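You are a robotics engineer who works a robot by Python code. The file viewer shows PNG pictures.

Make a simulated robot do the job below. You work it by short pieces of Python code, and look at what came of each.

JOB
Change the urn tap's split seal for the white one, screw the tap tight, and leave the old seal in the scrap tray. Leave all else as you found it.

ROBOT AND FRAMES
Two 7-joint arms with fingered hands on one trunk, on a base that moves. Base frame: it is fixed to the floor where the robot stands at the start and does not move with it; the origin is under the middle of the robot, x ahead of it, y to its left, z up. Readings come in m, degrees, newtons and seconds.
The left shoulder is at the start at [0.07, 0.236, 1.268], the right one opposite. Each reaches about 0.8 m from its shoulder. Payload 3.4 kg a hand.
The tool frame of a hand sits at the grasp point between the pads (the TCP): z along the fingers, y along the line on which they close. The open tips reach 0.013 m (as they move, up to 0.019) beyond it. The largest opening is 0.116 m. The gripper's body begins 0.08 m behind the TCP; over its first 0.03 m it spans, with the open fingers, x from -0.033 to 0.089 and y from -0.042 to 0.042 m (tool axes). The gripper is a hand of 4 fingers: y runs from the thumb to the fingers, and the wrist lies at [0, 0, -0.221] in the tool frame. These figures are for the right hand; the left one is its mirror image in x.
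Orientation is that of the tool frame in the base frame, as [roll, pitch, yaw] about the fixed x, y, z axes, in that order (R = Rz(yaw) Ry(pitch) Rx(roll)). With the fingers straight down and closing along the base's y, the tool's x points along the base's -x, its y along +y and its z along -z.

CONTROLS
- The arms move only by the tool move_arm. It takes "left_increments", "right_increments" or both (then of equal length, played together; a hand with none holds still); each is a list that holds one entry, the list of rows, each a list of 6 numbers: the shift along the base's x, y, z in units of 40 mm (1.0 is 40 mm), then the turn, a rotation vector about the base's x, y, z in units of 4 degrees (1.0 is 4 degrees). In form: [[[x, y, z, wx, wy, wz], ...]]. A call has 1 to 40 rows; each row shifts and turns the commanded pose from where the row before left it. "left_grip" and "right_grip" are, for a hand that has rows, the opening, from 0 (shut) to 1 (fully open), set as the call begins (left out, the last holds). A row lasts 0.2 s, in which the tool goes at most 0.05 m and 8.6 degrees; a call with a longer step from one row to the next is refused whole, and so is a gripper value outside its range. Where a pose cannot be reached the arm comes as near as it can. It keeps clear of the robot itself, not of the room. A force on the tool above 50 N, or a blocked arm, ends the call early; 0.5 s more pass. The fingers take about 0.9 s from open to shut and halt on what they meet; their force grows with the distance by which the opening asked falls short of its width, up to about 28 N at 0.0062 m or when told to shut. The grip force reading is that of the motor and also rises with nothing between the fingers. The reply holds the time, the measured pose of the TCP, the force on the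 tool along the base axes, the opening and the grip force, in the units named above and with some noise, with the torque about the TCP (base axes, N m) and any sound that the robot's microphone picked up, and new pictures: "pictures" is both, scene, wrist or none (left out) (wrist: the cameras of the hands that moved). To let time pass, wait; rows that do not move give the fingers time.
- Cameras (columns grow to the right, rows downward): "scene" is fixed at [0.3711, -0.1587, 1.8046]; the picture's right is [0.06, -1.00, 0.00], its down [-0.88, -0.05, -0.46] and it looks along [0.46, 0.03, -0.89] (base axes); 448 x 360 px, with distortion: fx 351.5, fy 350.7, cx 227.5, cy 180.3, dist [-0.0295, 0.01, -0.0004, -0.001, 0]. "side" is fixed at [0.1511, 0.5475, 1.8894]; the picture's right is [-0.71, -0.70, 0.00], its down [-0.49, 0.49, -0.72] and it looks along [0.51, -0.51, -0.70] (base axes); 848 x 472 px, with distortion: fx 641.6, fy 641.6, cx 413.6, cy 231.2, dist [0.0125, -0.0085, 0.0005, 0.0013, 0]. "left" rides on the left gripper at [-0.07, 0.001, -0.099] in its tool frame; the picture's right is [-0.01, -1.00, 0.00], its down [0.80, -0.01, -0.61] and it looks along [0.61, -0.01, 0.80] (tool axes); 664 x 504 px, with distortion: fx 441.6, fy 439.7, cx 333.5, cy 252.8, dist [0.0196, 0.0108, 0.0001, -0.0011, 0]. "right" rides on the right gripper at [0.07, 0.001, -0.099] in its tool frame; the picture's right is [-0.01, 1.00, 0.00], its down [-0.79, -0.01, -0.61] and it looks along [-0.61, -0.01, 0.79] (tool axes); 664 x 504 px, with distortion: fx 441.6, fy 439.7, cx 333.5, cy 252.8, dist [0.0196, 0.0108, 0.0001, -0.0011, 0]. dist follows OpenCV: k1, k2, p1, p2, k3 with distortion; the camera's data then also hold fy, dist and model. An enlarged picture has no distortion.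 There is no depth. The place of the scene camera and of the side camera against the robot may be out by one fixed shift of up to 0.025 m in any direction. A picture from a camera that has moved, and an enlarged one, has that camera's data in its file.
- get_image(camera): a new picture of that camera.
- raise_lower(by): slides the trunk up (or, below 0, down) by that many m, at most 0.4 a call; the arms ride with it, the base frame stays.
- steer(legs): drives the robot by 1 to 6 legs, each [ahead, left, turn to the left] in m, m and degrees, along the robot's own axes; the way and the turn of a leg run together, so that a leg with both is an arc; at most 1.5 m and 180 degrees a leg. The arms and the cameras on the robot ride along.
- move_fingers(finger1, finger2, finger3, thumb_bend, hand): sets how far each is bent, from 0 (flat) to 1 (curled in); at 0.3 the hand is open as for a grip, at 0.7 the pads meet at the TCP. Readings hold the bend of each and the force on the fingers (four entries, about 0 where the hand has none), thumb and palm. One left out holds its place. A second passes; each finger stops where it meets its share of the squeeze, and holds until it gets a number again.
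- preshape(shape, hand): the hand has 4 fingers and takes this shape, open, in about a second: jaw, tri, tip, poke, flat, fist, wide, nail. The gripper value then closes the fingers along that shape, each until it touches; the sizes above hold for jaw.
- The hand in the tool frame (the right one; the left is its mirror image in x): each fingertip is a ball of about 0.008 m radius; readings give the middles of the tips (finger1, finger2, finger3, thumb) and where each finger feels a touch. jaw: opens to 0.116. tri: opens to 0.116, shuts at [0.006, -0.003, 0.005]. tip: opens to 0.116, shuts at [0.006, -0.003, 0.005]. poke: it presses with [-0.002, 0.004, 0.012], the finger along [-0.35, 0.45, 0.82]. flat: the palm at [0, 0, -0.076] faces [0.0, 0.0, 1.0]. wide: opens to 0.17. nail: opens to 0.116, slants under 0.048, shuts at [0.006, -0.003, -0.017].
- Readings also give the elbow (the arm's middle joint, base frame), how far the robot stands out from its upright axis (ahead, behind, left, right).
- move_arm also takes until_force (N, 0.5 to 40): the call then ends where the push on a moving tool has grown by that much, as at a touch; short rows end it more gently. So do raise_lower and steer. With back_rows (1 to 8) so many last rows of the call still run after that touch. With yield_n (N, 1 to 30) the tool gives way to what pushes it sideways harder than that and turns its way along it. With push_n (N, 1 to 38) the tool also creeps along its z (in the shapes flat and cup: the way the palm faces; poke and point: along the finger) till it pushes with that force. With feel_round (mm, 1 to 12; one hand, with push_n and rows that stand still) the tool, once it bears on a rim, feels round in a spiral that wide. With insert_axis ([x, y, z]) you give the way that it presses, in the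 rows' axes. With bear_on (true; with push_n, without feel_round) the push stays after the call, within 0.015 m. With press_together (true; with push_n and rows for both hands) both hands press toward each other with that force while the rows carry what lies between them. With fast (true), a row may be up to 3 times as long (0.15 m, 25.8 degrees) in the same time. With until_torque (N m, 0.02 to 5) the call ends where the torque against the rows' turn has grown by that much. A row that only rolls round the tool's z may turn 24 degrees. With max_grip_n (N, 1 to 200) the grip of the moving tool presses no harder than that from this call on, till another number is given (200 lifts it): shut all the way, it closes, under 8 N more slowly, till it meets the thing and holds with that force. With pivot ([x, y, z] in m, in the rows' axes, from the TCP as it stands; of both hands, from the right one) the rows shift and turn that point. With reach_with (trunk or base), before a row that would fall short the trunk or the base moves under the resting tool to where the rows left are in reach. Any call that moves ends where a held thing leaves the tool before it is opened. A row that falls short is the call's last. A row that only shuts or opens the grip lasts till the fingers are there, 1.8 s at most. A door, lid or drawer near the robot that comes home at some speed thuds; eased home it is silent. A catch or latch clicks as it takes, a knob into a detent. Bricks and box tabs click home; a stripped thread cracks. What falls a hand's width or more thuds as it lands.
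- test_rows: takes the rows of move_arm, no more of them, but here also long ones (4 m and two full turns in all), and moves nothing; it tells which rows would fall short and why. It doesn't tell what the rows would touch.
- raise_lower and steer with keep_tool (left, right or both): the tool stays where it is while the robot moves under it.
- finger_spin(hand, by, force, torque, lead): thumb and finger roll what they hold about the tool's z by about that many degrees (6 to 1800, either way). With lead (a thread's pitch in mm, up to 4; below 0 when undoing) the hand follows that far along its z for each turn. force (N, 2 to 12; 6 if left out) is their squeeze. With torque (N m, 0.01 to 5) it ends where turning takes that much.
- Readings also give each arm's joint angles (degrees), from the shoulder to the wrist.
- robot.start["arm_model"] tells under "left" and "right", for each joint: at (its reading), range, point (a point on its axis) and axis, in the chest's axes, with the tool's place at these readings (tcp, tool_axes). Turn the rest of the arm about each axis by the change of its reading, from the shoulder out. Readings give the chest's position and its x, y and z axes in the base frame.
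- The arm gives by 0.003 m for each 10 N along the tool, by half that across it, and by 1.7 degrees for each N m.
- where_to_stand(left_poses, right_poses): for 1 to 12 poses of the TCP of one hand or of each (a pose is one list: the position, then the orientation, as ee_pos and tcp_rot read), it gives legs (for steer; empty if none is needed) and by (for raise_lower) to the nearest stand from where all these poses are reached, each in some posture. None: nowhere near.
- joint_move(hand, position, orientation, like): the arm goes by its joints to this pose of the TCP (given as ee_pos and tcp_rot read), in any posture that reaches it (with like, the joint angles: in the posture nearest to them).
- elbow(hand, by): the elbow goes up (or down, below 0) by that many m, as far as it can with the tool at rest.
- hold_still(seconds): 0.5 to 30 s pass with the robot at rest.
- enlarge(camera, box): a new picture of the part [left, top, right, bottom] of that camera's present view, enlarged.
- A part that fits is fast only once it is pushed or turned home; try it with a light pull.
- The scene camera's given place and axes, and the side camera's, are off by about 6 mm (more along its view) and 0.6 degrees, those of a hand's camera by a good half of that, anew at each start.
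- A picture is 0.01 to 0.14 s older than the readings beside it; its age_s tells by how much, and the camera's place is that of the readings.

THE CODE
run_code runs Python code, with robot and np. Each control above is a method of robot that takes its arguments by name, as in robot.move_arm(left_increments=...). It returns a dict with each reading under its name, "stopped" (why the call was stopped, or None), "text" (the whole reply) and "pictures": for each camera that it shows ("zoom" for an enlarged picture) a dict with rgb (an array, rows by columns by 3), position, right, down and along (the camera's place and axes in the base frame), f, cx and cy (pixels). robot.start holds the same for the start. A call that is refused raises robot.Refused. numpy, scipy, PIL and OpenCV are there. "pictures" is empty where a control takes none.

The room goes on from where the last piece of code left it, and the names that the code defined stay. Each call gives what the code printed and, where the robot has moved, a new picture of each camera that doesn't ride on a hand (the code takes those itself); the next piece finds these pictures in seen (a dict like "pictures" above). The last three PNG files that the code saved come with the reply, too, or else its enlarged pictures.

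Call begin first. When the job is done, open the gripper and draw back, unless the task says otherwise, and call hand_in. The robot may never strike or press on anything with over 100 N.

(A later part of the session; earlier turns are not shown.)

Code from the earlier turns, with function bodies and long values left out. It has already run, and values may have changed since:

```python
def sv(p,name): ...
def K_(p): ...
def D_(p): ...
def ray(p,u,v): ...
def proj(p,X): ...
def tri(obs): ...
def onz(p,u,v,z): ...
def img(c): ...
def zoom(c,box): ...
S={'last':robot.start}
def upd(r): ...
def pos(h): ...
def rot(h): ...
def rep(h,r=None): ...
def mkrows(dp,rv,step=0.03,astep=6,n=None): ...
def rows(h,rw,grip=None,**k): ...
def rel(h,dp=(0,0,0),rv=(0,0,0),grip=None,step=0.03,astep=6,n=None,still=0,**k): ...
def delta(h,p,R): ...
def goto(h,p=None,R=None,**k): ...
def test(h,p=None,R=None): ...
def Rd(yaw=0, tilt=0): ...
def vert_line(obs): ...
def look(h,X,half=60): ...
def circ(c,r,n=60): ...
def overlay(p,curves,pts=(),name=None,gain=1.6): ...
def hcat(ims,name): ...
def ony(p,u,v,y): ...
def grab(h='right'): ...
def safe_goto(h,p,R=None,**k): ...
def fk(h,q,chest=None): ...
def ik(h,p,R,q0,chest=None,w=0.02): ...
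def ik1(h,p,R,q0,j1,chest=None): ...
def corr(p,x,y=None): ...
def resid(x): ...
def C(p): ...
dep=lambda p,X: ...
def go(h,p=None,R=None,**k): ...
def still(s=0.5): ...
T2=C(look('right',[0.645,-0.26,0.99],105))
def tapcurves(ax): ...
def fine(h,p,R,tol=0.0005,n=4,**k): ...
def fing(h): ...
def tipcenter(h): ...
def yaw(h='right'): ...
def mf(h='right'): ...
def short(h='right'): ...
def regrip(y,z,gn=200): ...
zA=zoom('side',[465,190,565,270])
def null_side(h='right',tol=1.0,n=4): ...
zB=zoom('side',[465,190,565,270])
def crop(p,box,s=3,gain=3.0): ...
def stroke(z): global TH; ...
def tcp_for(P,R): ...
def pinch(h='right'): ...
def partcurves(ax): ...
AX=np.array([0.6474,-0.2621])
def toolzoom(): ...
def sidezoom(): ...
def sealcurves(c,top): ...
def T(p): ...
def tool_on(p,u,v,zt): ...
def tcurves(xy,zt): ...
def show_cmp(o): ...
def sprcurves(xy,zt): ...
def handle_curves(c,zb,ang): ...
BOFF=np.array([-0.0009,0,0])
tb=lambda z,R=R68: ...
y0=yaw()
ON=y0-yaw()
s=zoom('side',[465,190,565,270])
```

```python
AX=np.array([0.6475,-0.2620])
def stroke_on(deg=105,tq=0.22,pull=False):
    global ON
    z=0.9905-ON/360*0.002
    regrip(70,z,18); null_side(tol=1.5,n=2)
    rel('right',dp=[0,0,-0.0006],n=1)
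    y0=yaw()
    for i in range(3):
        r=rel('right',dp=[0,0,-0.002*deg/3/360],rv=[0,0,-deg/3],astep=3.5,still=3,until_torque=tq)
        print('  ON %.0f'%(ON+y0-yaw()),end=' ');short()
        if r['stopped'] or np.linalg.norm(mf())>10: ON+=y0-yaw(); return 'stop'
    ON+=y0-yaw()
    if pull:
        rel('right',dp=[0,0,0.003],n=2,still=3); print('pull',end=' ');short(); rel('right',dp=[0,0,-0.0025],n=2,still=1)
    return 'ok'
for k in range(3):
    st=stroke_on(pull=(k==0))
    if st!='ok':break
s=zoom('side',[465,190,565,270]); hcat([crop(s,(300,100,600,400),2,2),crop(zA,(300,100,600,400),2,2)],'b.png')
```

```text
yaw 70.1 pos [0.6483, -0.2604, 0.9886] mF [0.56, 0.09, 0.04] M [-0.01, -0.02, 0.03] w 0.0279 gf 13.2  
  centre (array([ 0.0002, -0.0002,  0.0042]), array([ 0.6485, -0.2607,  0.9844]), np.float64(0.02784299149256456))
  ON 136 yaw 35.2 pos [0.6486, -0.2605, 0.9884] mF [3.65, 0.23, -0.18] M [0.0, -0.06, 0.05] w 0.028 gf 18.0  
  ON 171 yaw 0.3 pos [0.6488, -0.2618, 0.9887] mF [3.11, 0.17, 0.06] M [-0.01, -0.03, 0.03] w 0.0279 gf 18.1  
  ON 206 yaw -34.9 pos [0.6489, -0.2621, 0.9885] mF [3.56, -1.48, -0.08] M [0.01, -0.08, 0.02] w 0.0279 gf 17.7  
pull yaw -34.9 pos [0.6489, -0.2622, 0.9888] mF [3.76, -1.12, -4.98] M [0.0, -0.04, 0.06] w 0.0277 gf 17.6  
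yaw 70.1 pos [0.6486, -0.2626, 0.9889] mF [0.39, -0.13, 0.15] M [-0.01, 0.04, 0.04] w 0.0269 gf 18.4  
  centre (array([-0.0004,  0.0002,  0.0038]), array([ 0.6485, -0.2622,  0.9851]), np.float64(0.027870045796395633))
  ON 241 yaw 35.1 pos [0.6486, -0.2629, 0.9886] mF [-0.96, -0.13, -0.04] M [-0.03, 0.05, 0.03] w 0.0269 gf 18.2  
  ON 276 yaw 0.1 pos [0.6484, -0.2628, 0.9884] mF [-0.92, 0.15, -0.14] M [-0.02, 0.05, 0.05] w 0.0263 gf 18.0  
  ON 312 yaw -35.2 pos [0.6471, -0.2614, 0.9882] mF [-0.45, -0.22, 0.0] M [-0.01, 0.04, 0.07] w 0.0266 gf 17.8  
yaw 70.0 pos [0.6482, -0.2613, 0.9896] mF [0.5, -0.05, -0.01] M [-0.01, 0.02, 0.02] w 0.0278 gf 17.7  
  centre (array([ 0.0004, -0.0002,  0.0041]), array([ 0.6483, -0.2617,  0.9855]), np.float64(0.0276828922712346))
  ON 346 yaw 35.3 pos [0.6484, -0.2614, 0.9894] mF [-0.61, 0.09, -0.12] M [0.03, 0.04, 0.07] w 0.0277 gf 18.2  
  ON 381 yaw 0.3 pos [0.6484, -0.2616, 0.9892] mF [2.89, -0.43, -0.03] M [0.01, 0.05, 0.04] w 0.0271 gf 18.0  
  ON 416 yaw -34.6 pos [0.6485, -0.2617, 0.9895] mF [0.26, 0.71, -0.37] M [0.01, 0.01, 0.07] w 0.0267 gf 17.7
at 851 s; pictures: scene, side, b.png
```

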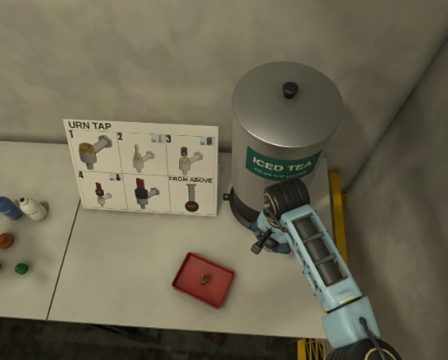

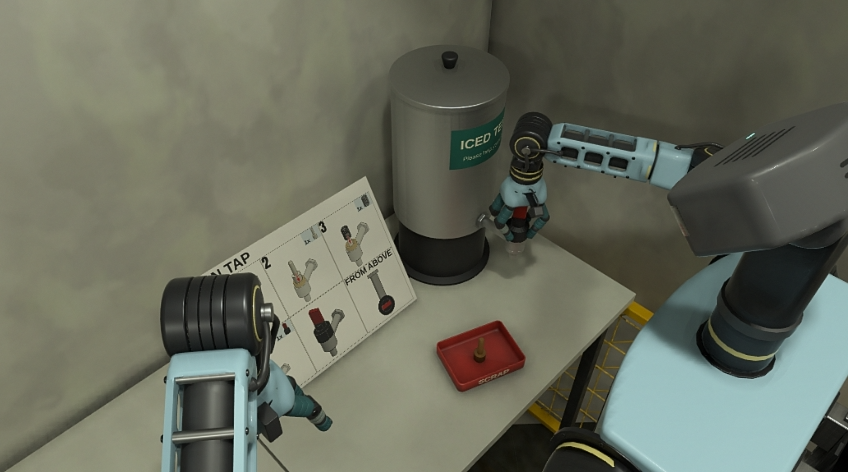

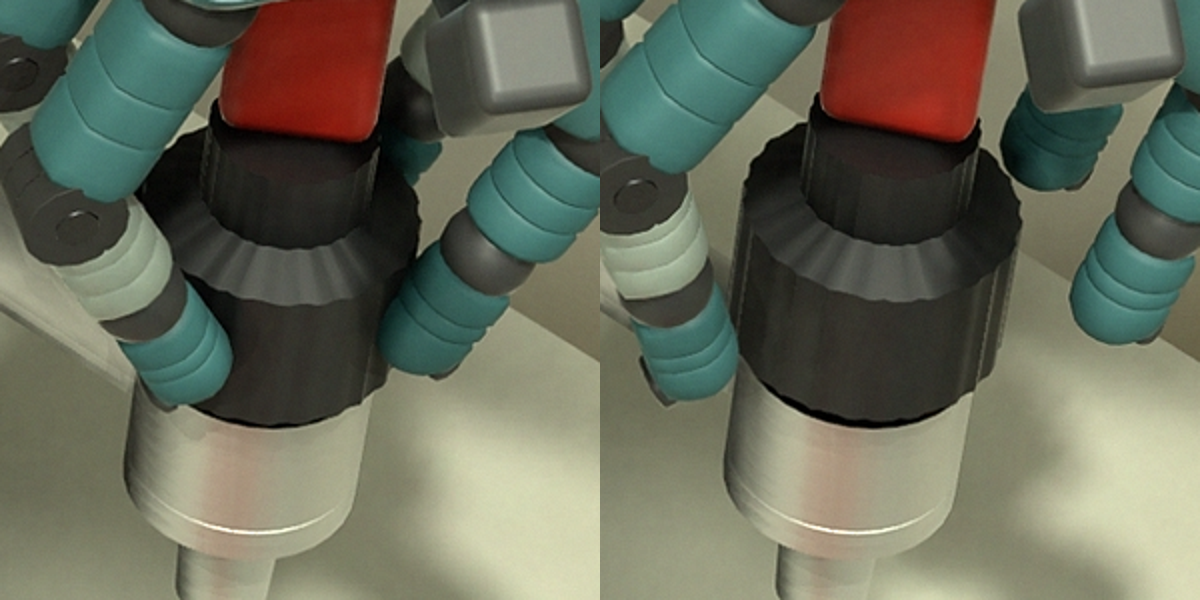

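```python
AX=np.array([0.6479,-0.2618])
for deg in(105,105,105,105,105,90):
    st=stroke_on(deg)
    if st!='ok':break
print(st,ON)
s=zoom('side',[465,190,565,270]); sv(s,'b.png'); overlay(C(img('right')),[],[],'a.png',gain=1.8)
```

```text
yaw 70.3 pos [0.6483, -0.2632, 0.989] mF [0.21, -0.12, 0.09] M [0.04, 0.04, -0.01] w 0.027 gf 12.4  
  centre (array([-0.0001,  0.0003,  0.004 ]), array([ 0.6481, -0.263 ,  0.985 ]), np.float64(0.027758940609502545))
  ON 451 yaw 35.3 pos [0.6482, -0.2634, 0.9886] mF [-0.78, 0.14, -0.15] M [0.02, -0.02, 0.02] w 0.0268 gf 12.6  
  ON 486 yaw 0.1 pos [0.6476, -0.2626, 0.9888] mF [-1.35, 0.09, -0.01] M [0.01, -0.02, -0.03] w 0.0272 gf 12.4  
  ON 521 yaw -34.7 pos [0.6476, -0.2624, 0.9887] mF [-1.42, 0.31, -0.07] M [0.02, 0.08, 0.01] w 0.0277 gf 13.0  
yaw 70.4 pos [0.649, -0.2628, 0.9869] mF [-0.52, -0.06, 0.04] M [0.01, 0.02, 0.03] w 0.0292 gf 18.0  
  centre (array([ 0.0001, -0.0003,  0.0036]), array([ 0.6492, -0.263 ,  0.9833]), np.float64(0.028137197001963717))
  ON 557 yaw 34.8 pos [0.6491, -0.2626, 0.9866] mF [2.0, -0.98, -0.27] M [0.0, -0.01, 0.03] w 0.0283 gf 18.3  
  ON 592 yaw 0.1 pos [0.6492, -0.2629, 0.9864] mF [-0.02, 0.07, 0.06] M [0.04, -0.05, 0.06] w 0.0287 gf 17.7  
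  ON 627 yaw -35.1 pos [0.6481, -0.2606, 0.9866] mF [2.47, -1.94, 0.1] M [0.04, -0.02, 0.07] w 0.0286 gf 18.3  
yaw 69.9 pos [0.6482, -0.2598, 0.987] mF [-0.24, -0.13, 0.13] M [-0.01, -0.01, -0.04] w 0.029 gf 12.6  
  centre (array([ 0.0007, -0.0004,  0.004 ]), array([ 0.6483, -0.2606,  0.983 ]), np.float64(0.028501061785615657))
  ON 662 yaw 35.1 pos [0.6487, -0.26, 0.9868] mF [0.05, -0.03, 0.18] M [0.01, -0.02, -0.02] w 0.0289 gf 12.3  
  ON 697 yaw 0.0 pos [0.6487, -0.2617, 0.9856] mF [1.69, -0.34, -0.12] M [-0.02, -0.01, 0.02] w 0.0293 gf 13.2  
  ON 731 yaw -34.8 pos [0.6489, -0.2621, 0.9853] mF [2.92, -0.71, 0.0] M [-0.02, -0.06, 0.04] w 0.0288 gf 18.3  
yaw 69.9 pos [0.6482, -0.26, 0.9862] mF [0.22, -0.07, 0.1] M [0.01, 0.04, 0.06] w 0.0273 gf 18.1  
  centre (array([ 0.0011, -0.    ,  0.0037]), array([ 0.6478, -0.261 ,  0.9825]), np.float64(0.028136405043447422))
  ON 766 yaw 34.9 pos [0.6485, -0.2615, 0.9854] mF [3.58, -1.75, 0.33] M [-0.04, 0.03, 0.07] w 0.0272 gf 17.9  
  ON 801 yaw -0.2 pos [0.6478, -0.2621, 0.9853] mF [5.74, -1.36, -0.02] M [0.01, -0.01, 0.04] w 0.0272 gf 18.8  
  ON 836 yaw -35.1 pos [0.6478, -0.2626, 0.9851] mF [3.6, -3.19, -0.06] M [0.0, -0.02, 0.02] w 0.0273 gf 17.8  
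yaw 69.9 pos [0.6478, -0.2622, 0.9844] mF [-0.04, 0.17, 0.03] M [0.03, 0.02, -0.08] w 0.0282 gf 17.5  
  centre (array([-0.0005,  0.0007,  0.0036]), array([ 0.6473, -0.2615,  0.9808]), np.float64(0.027420939712361522))
  ON 871 yaw 35.3 pos [0.6476, -0.2624, 0.9843] mF [-1.85, 0.67, 0.08] M [0.02, 0.05, 0.03] w 0.0282 gf 17.9  
  ON 906 yaw 0.4 pos [0.6474, -0.2623, 0.9841] mF [-1.42, 0.82, 0.21] M [-0.02, 0.0, 0.05] w 0.0281 gf 17.7  
  ON 941 yaw -34.8 pos [0.6474, -0.262, 0.9841] mF [-1.25, 2.39, 0.15] M [-0.04, 0.0, 0.06] w 0.0274 gf 17.3  
yaw 70.0 pos [0.647, -0.2626, 0.985] mF [0.03, 0.07, 0.19] M [0.03, 0.01, 0.04] w 0.0273 gf 17.8  
  centre (array([-0.0006,  0.0001,  0.004 ]), array([ 0.6471, -0.262 ,  0.981 ]), np.float64(0.02799187711455688))
  ON 970 yaw 40.6 pos [0.6468, -0.2625, 0.9848] mF [-1.09, 0.04, 0.1] M [0.04, -0.05, 0.03] w 0.0274 gf 18.2  
  ON 1001 yaw 10.2 pos [0.6465, -0.2626, 0.9847] mF [-1.18, 0.26, 0.15] M [0.05, -0.05, 0.03] w 0.0276 gf 17.4  
  ON 1031 yaw -19.5 pos [0.6465, -0.2623, 0.9846] mF [-4.12, 2.37, -0.17] M [-0.01, -0.04, 0.05] w 0.0273 gf 17.9  
ok 1030.5000000000002
at 964 s; pictures: scene, side, b.png, a.png
```

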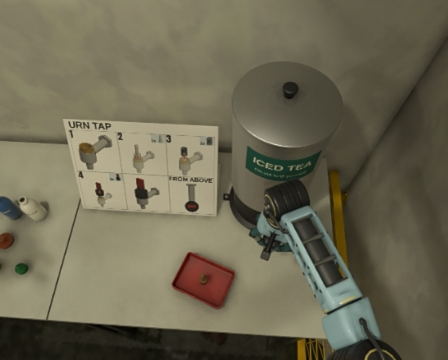

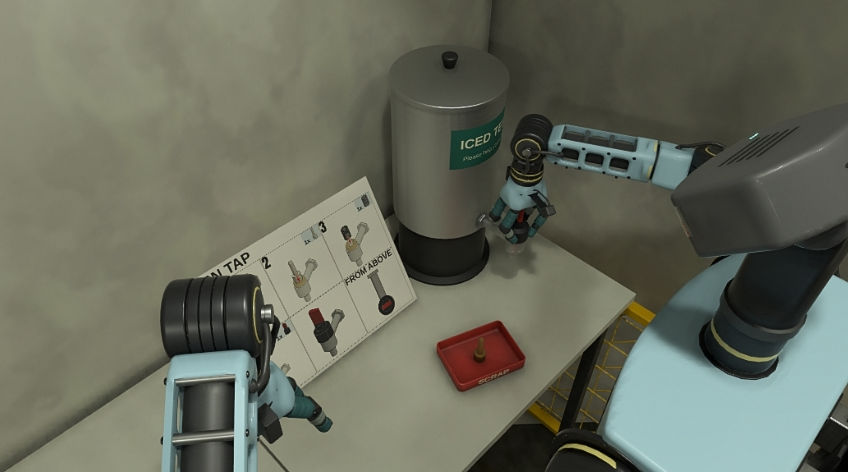

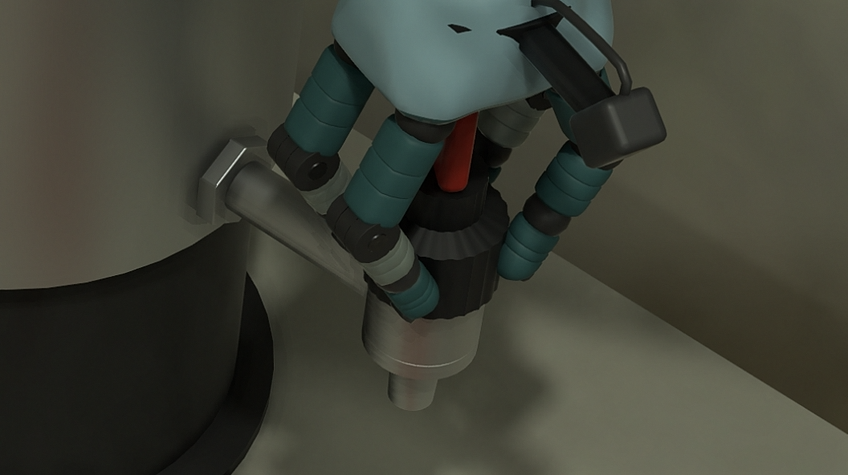

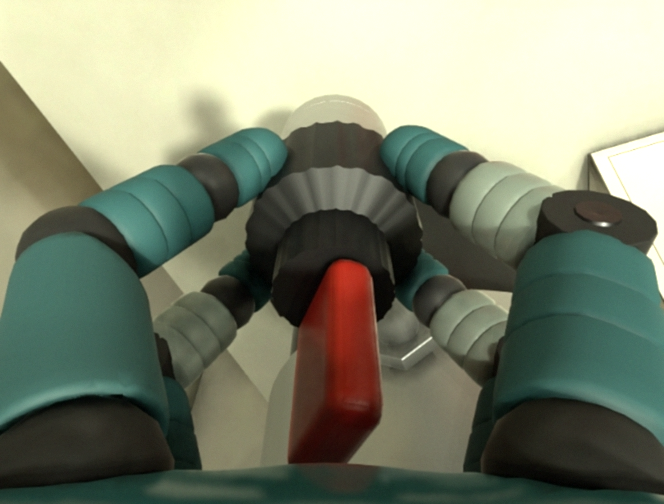

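```python
AX=np.array([0.6477,-0.2618])
regrip(50,0.985,200); null_side(tol=1.5,n=3); short()
y0=yaw(); ON0=ON
def mz(n=4):
    return np.mean([upd(robot.move_arm(right_increments=[[[0.]*6]]))['right_moment'][2] for _ in range(n)])
for d in(10,8,6,5,5,4,4,3,3):
    r=rel('right',dp=[0,0,-0.002*d/360],rv=[0,0,-d],astep=1.5,still=1,until_torque=0.35); m=mz(); ON=ON0+y0-yaw()
    print('ON %.1f Mz %.2f'%(ON,m),r['stopped'],S['last']['right_ft_force'],[k for k in r if k not in robot.start and 'right' not in k and 'left' not in k])
    if r['stopped'] or m>0.42: break
F1=C(img('right')); overlay(F1,[],[],'a.png',gain=1.8); sv(zoom('side',[465,190,565,270]),'b.png'); short()
```

```text
yaw 50.2 pos [0.6474, -0.2616, 0.9848] mF [0.51, -0.34, -0.05] M [0.05, 0.0, 0.07] w 0.0268 gf 28.1  
  centre (array([-0.0003,  0.0007,  0.0037]), array([ 0.647 , -0.2609,  0.9811]), np.float64(0.02712389219441883))
yaw 50.2 pos [0.6474, -0.2616, 0.9848] mF [0.51, -0.34, -0.05] M [0.05, 0.0, 0.07] w 0.0268 gf 28.1  
ON 1040.6 Mz 0.02 None [3.5, -1.4, 0.2] []
ON 1048.6 Mz 0.06 None [2.4, 0.8, 0.8] []
ON 1054.6 Mz 0.10 None [2.4, 0.5, -0.1] []
ON 1059.4 Mz 0.11 None [2.7, -1.1, 0.3] []
ON 1064.4 Mz 0.23 None [2.8, 0.8, 0.0] []
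ON 1068.1 Mz 0.31 None [3.5, -0.3, 0.6] []
ON 1072.0 Mz 0.34 None [3.7, 0.1, 0.3] []
ON 1074.9 Mz 0.36 None [4.3, 0.5, 0.2] []
ON 1078.1 Mz 0.29 None [4.2, 0.2, 0.7] []
yaw 2.6 pos [0.6473, -0.2615, 0.9845] mF [3.26, 0.4, 0.1] M [-0.05, 0.01, 0.29] w 0.0263 gf 27.7
at 1017 s; pictures: scene, side, a.png, b.png
```

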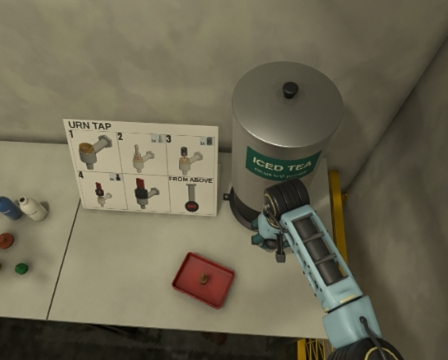

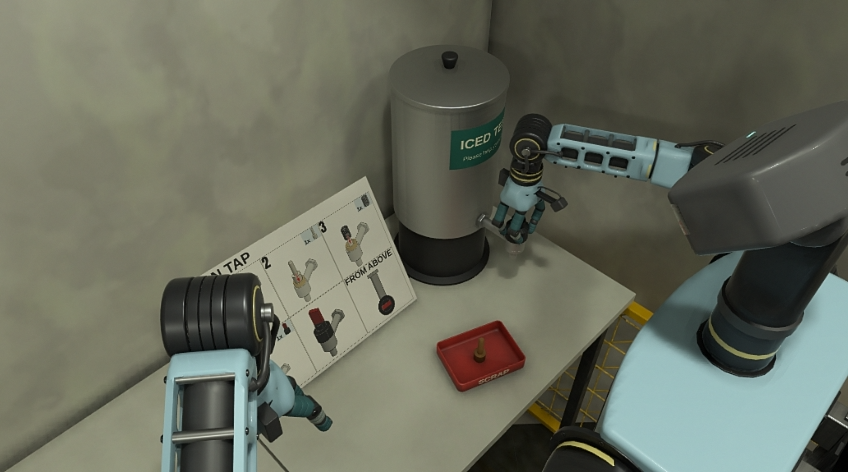

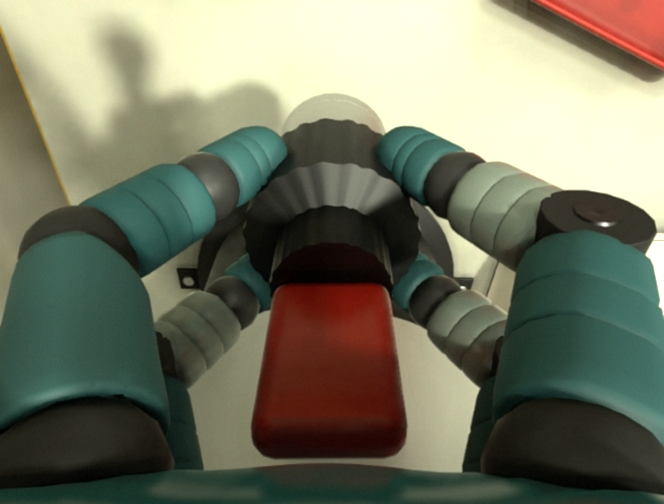

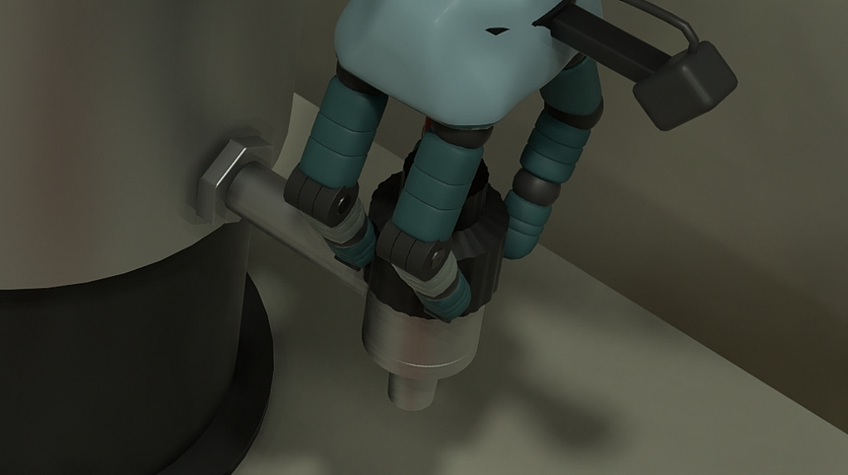

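```python
for d in(2,2,2,2,2):
    r=rel('right',rv=[0,0,-d],astep=1.0,still=1,until_torque=0.35); m=mz(3); ON=ON0+y0-yaw()
    print('ON %.1f yaw %.1f Mz %.2f'%(ON,yaw(),m),r['stopped'],S['last']['right_ft_force'],[k for k in r if k not in robot.start and 'right' not in k and 'left' not in k])
    if r['stopped'] or m>0.55: break
F2=C(img('right')); hcat([overlay(F1,[],gain=1.8),overlay(F2,[],gain=1.8)],'a.png'); short(); fing('right')
```

```text
ON 1079.5 yaw 1.2 Mz 0.57 None [3.6, -0.1, -0.2] []
yaw 1.2 pos [0.6473, -0.2615, 0.9845] mF [3.23, 0.14, 0.04] M [-0.03, -0.01, 0.59] w 0.0263 gf 27.7  
  tips [[0.0193, 0.0188, 0.0047], [-0.0183, 0.0188, 0.0046], [-0.0189, -0.0186, 0.0033], [0.0193, -0.0201, 0.0043]] ff [35.0, 26.7, 38.9, 0.1, 25.4, 0.0] bend [0.63, 0.63, 0.63, 0.61]
at 1021 s; pictures: scene, side, a.png
```

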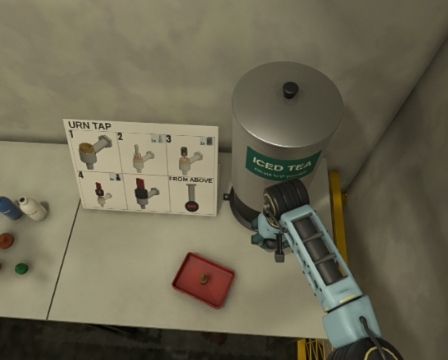

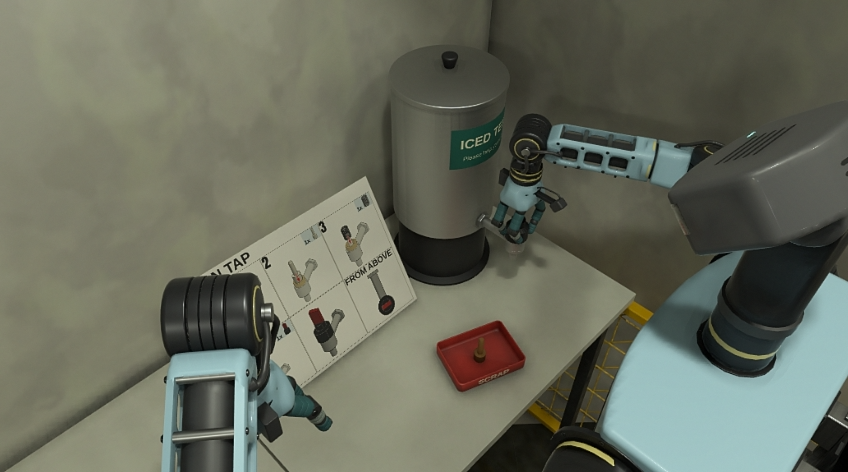

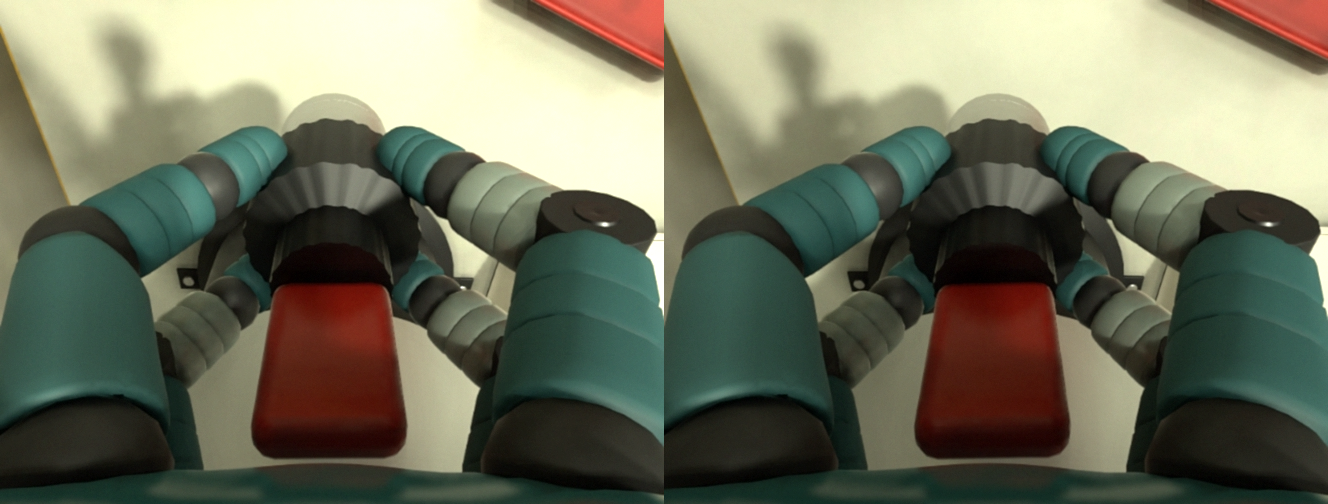

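```python
rel('right',grip=0.55,n=1,still=3); short()
rel('right',dp=[0,0,0.11],step=0.008,until_force=4,still=1); short()
go('right',[0.56,-0.26,1.11],Rd(0,5),step=0.015); still()
E2=C(look('right',[0.645,-0.26,0.99],105))
hcat([overlay(E2,tapcurves(AX),gain=2),overlay(T2,tapcurves(AX),gain=2)],'a.png')
go('right',[0.45,-0.24,1.17],Rd(0,0),grip=1.0,step=0.02); still(); short()
sv(zoom('side',[465,190,565,270]),'b.png'); sv(zoom('side',[400,260,620,400]),'c.png')
```

```text
yaw 0.2 pos [0.6473, -0.262, 0.9863] mF [0.68, -0.19, -0.69] M [-0.01, 0.01, 0.0] w 0.0636 gf 0.2  
yaw 0.2 pos [0.6487, -0.2618, 1.0966] mF [0.68, -0.19, -0.69] M [0.0, 0.02, 0.01] w 0.0636 gf 0.1  
yaw -0.2 pos [0.4483, -0.2397, 1.1691] mF [-0.04, -0.27, 0.36] M [0.0, 0.02, 0.01] w 0.1157 gf 0.1
at 1033 s; pictures: scene, side, a.png, b.png, c.png
```

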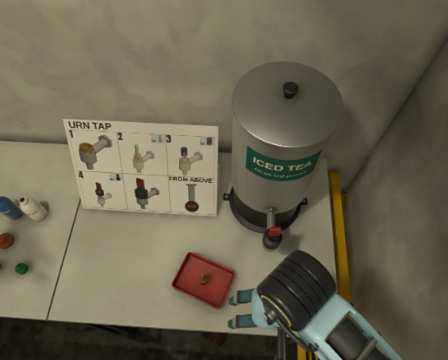

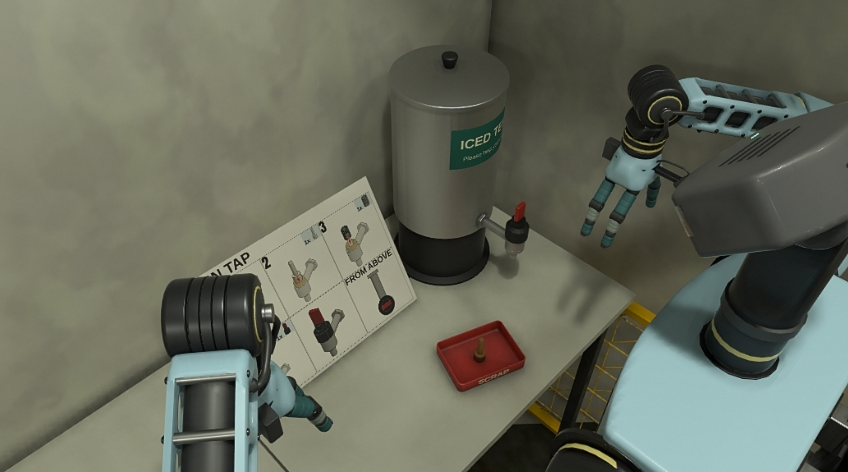

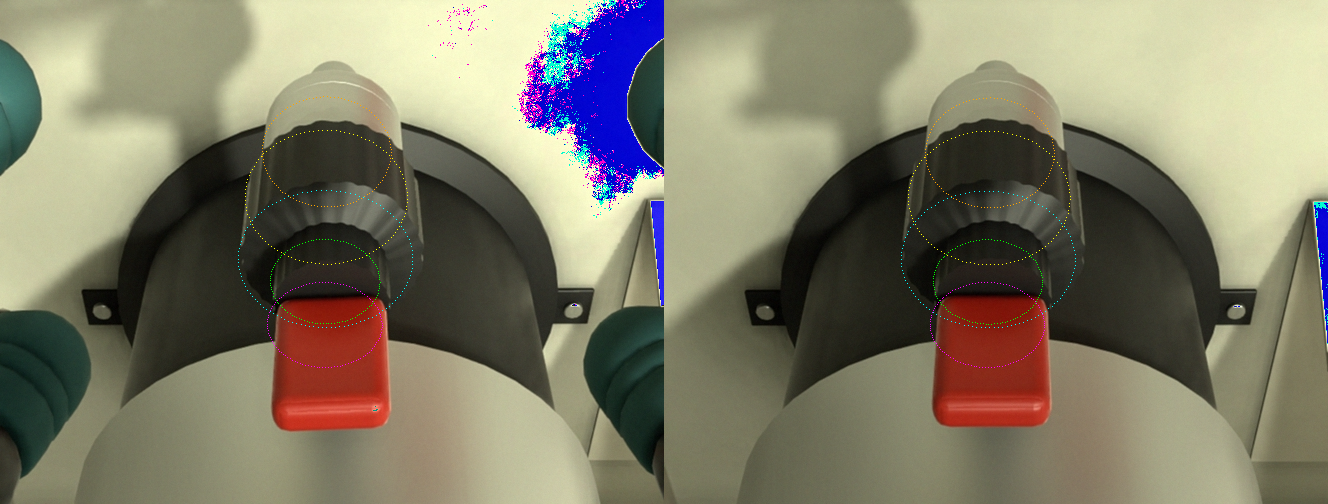

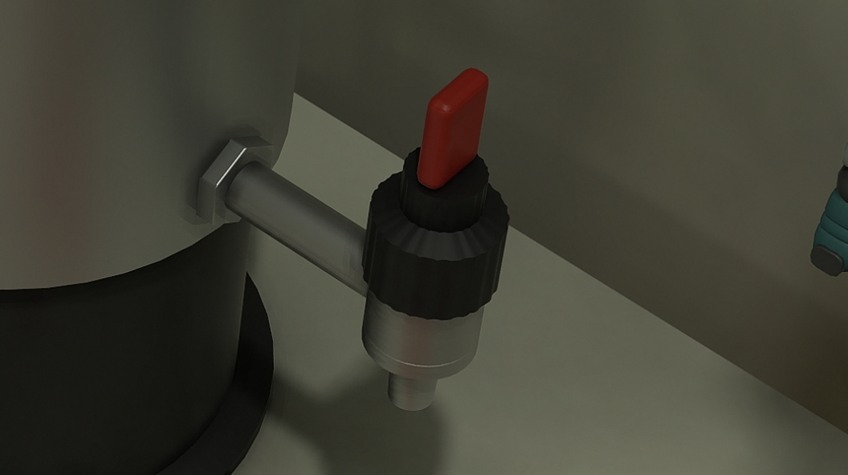

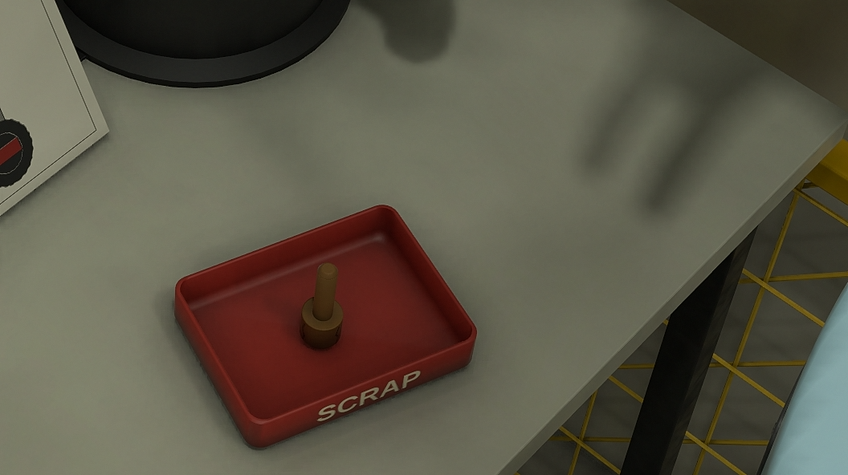

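```python
def edge_angle(p):
    a=np.asarray(p['rgb']).astype(float);m=(a[...,0]-a[...,1])
    red=m>25; ys,xs=np.nonzero(red); x0,x1=xs.min()+25,xs.max()-25; P=[]
    for x in range(x0,x1):
        col=m[:,x]; y=np.nonzero(red[:,x])[0].max(); f=(col[y]-25)/max(col[y]-col[y+1],1e-3); P.append(onz(p,x,y+f,1.047))
    P=np.array(P);k=np.polyfit(P[:,1],P[:,0],1);return round(-np.degrees(np.arctan(k[0])),2),P.mean(0)
print('start',edge_angle(T2),'now',edge_angle(E2))
zE=zoom('side',[465,190,565,270])
print(np.asarray(zE['rgb'])[250:326:2,425:440].mean((1,2)).round(0))
still(2); sv(img('scene'),'a.png'); rep('right'); rep('left')
```

```text
start (np.float64(-0.45), array([ 0.6522, -0.2607,  1.047 ])) now (np.float64(2.46), array([ 0.653 , -0.2603,  1.047 ]))
[40. 39. 39. 40. 31. 21. 20. 20. 19. 19. 19. 19. 19. 19. 20. 20. 19. 19. 19. 19. 19. 19. 19. 19. 19. 19. 19. 19. 19. 19. 19. 19. 19. 19. 16. 61. 57.
 58.]
right pos [0.4486, -0.2398, 1.1691] rot [179.9, 0.3, 179.8] F [-0.6, 0.6, -0.6] M [0.0, 0.03, 0.01] w 0.1157 gf 0.0 | stop None
left pos [0.4778, 0.4241, 1.2539] rot [-179.9, -0.1, -179.9] F [0.4, 0.2, 0.4] M [0.01, -0.02, 0.01] w 0.1162 gf 0.1 | stop None
at 1035 s; pictures: scene, side, a.png
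```

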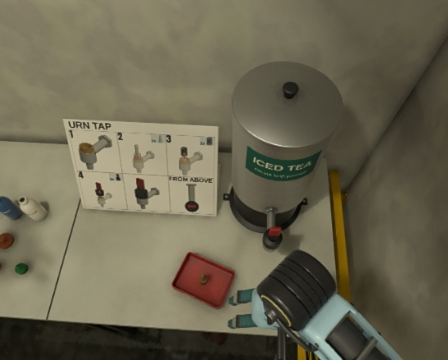

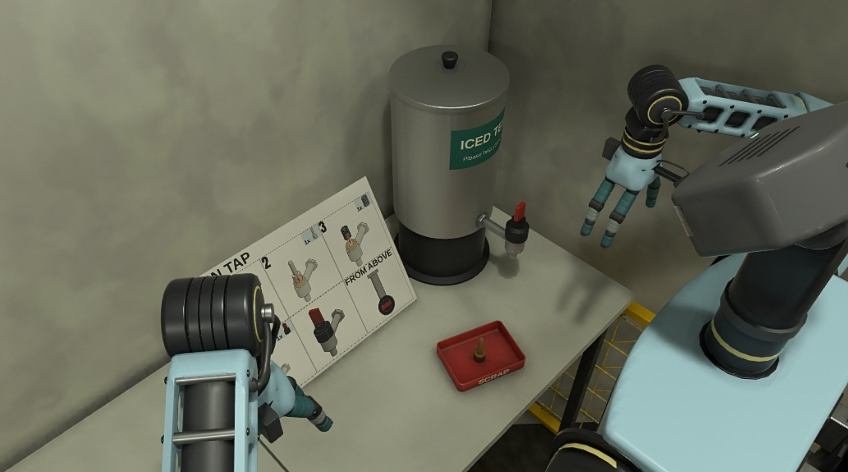

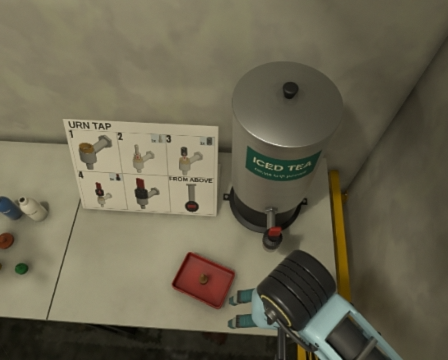

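```python
go('right',[0.58,AX[1],1.11],Rd(10),grip=0.55,step=0.02)
go('right',[*AX,1.10],Rd(10),step=0.01)
go('right',[*AX,0.985],Rd(10),step=0.005,until_force=4); fine('right',[*AX,0.985],Rd(10),tol=0.0007,n=3)
rel('right',grip=0.0,n=1,still=4,max_grip_n=200); null_side(tol=1.5,n=3); short()
for i in range(10):
    r=rel('right',rv=[0,0,-1.0],n=1,still=2); m=mz(3)
    print('yaw %.1f Mz %.2f'%(yaw(),m),r['stopped'],[k for k in r if k not in robot.start and 'right' not in k and 'left' not in k])
    if r['stopped'] or m>0.55: break
short()
rel('right',grip=0.55,n=1,still=3)
rel('right',dp=[0,0,0.11],step=0.008,until_force=4,still=1)
go('right',[0.56,-0.26,1.11],Rd(0,5),step=0.015); still()
E3=C(look('right',[0.645,-0.26,0.99],105)); print(edge_angle(E3))
hcat([overlay(e,[],gain=1.7) for e in(T2,E2,E3)],'a.png')
```

```text
yaw 10.0 pos [0.6472, -0.263, 0.9834] mF [0.31, 0.25, -0.03] M [0.11, -0.04, -0.08] w 0.0273 gf 28.0  
yaw 9.2 Mz 0.12 None []
yaw 8.6 Mz 0.19 None []
yaw 7.5 Mz 0.35 None []
yaw 6.8 Mz 0.48 None []
yaw 6.2 Mz 0.58 None []
yaw 6.2 pos [0.6469, -0.2627, 0.9836] mF [1.99, 1.28, -2.96] M [-0.05, -0.05, 0.58] w 0.027 gf 28.1  
(np.float64(2.54), array([ 0.6549, -0.2618,  1.047 ]))
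at 1075 s; pictures: scene, side, a.png
```

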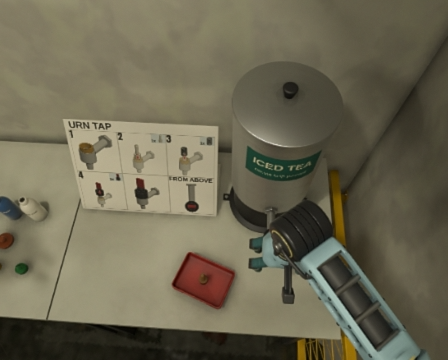

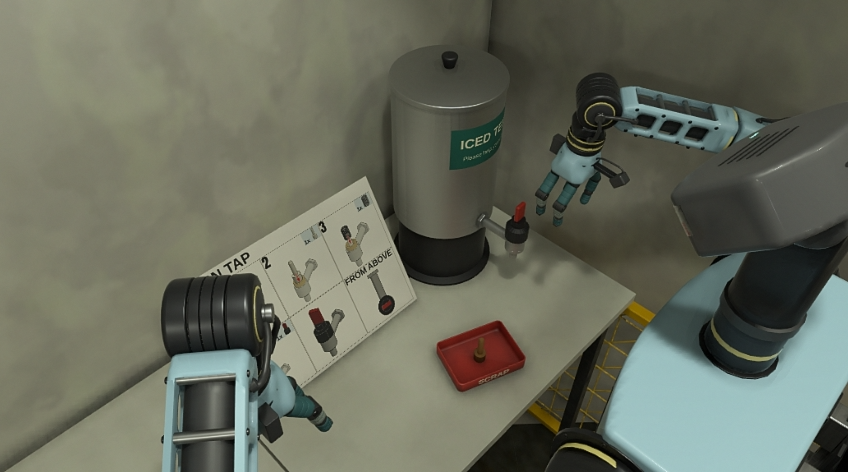

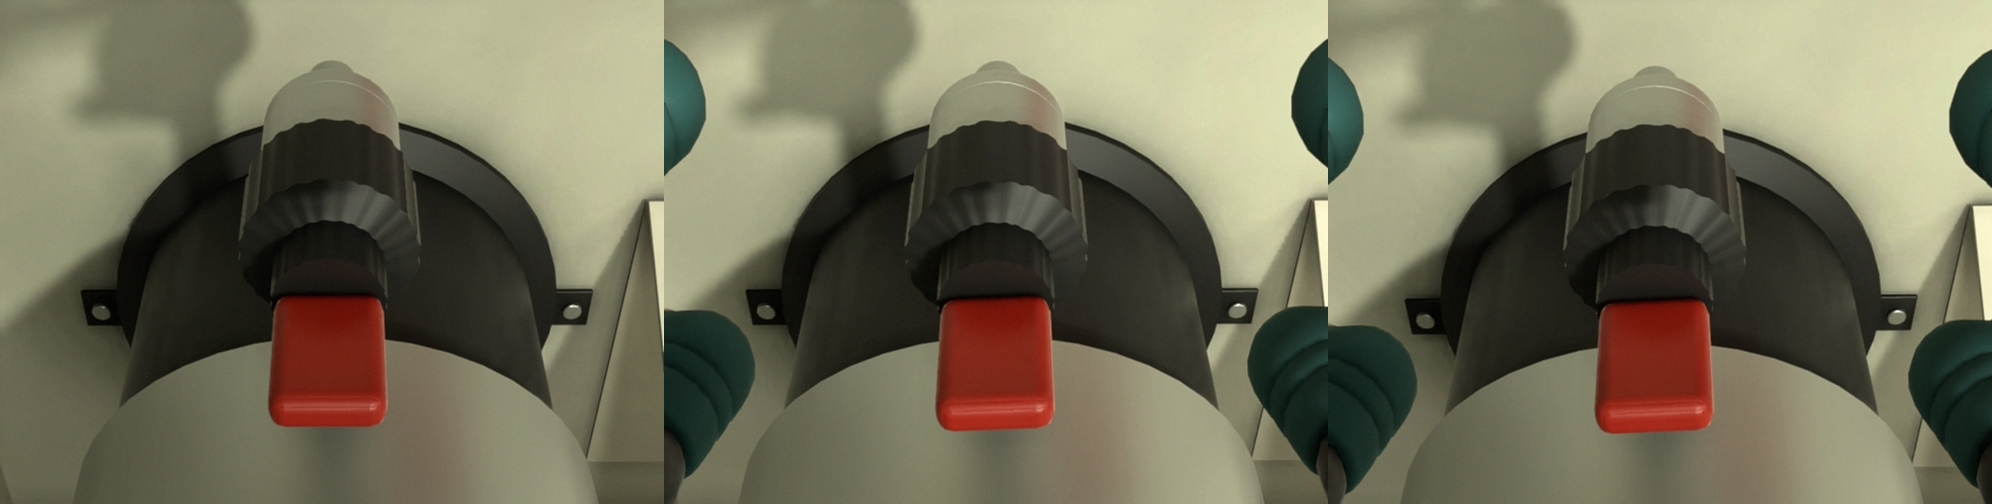

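```python
go('right',[0.45,-0.24,1.19],Rd(0,0),grip=1.0,step=0.02); still(1.5); rep('right')
sv(zoom('side',[400,170,640,400]),'a.png')
```

```text
right pos [0.4498, -0.2398, 1.1895] rot [-180.0, 0.1, 179.8] F [0.1, -0.5, -0.2] M [-0.02, 0.03, -0.01] w 0.1158 gf 0.2 | stop None
at 1079 s; pictures: scene, side, a.png
```

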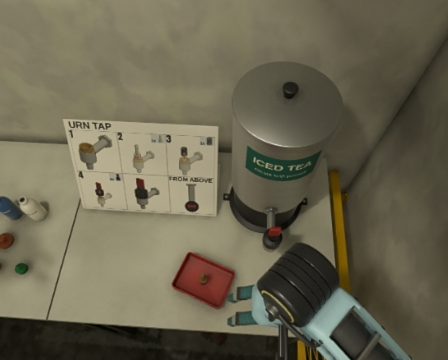

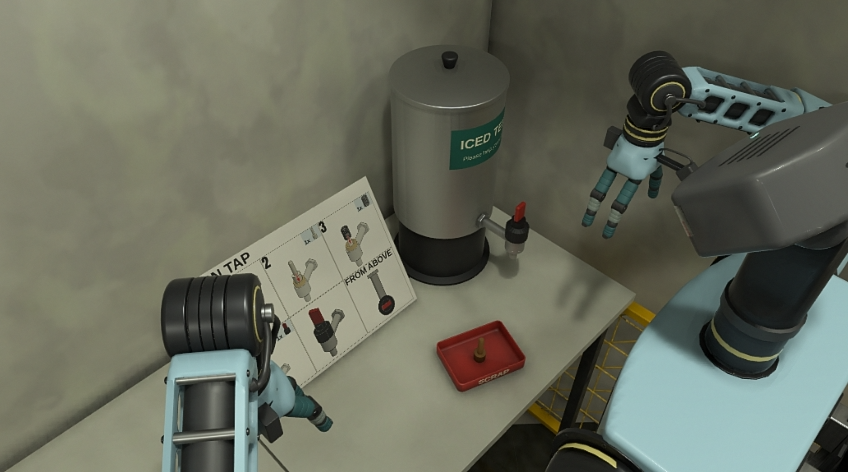

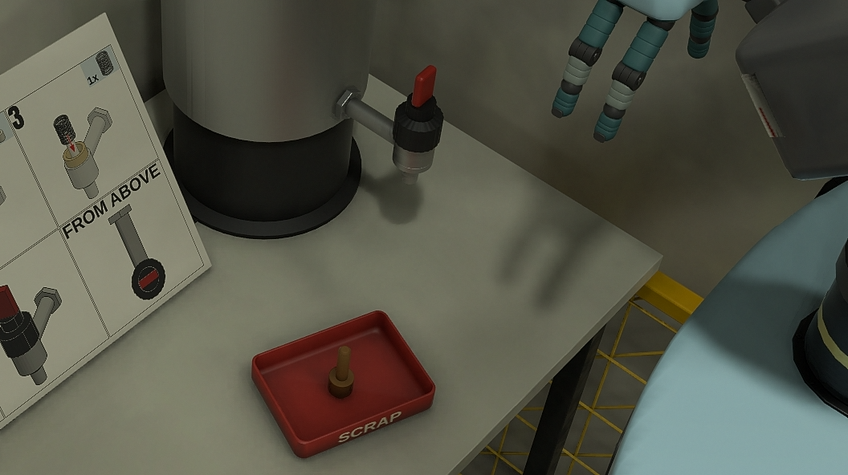

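Request:
hand_in()

```text
Handed in.
```

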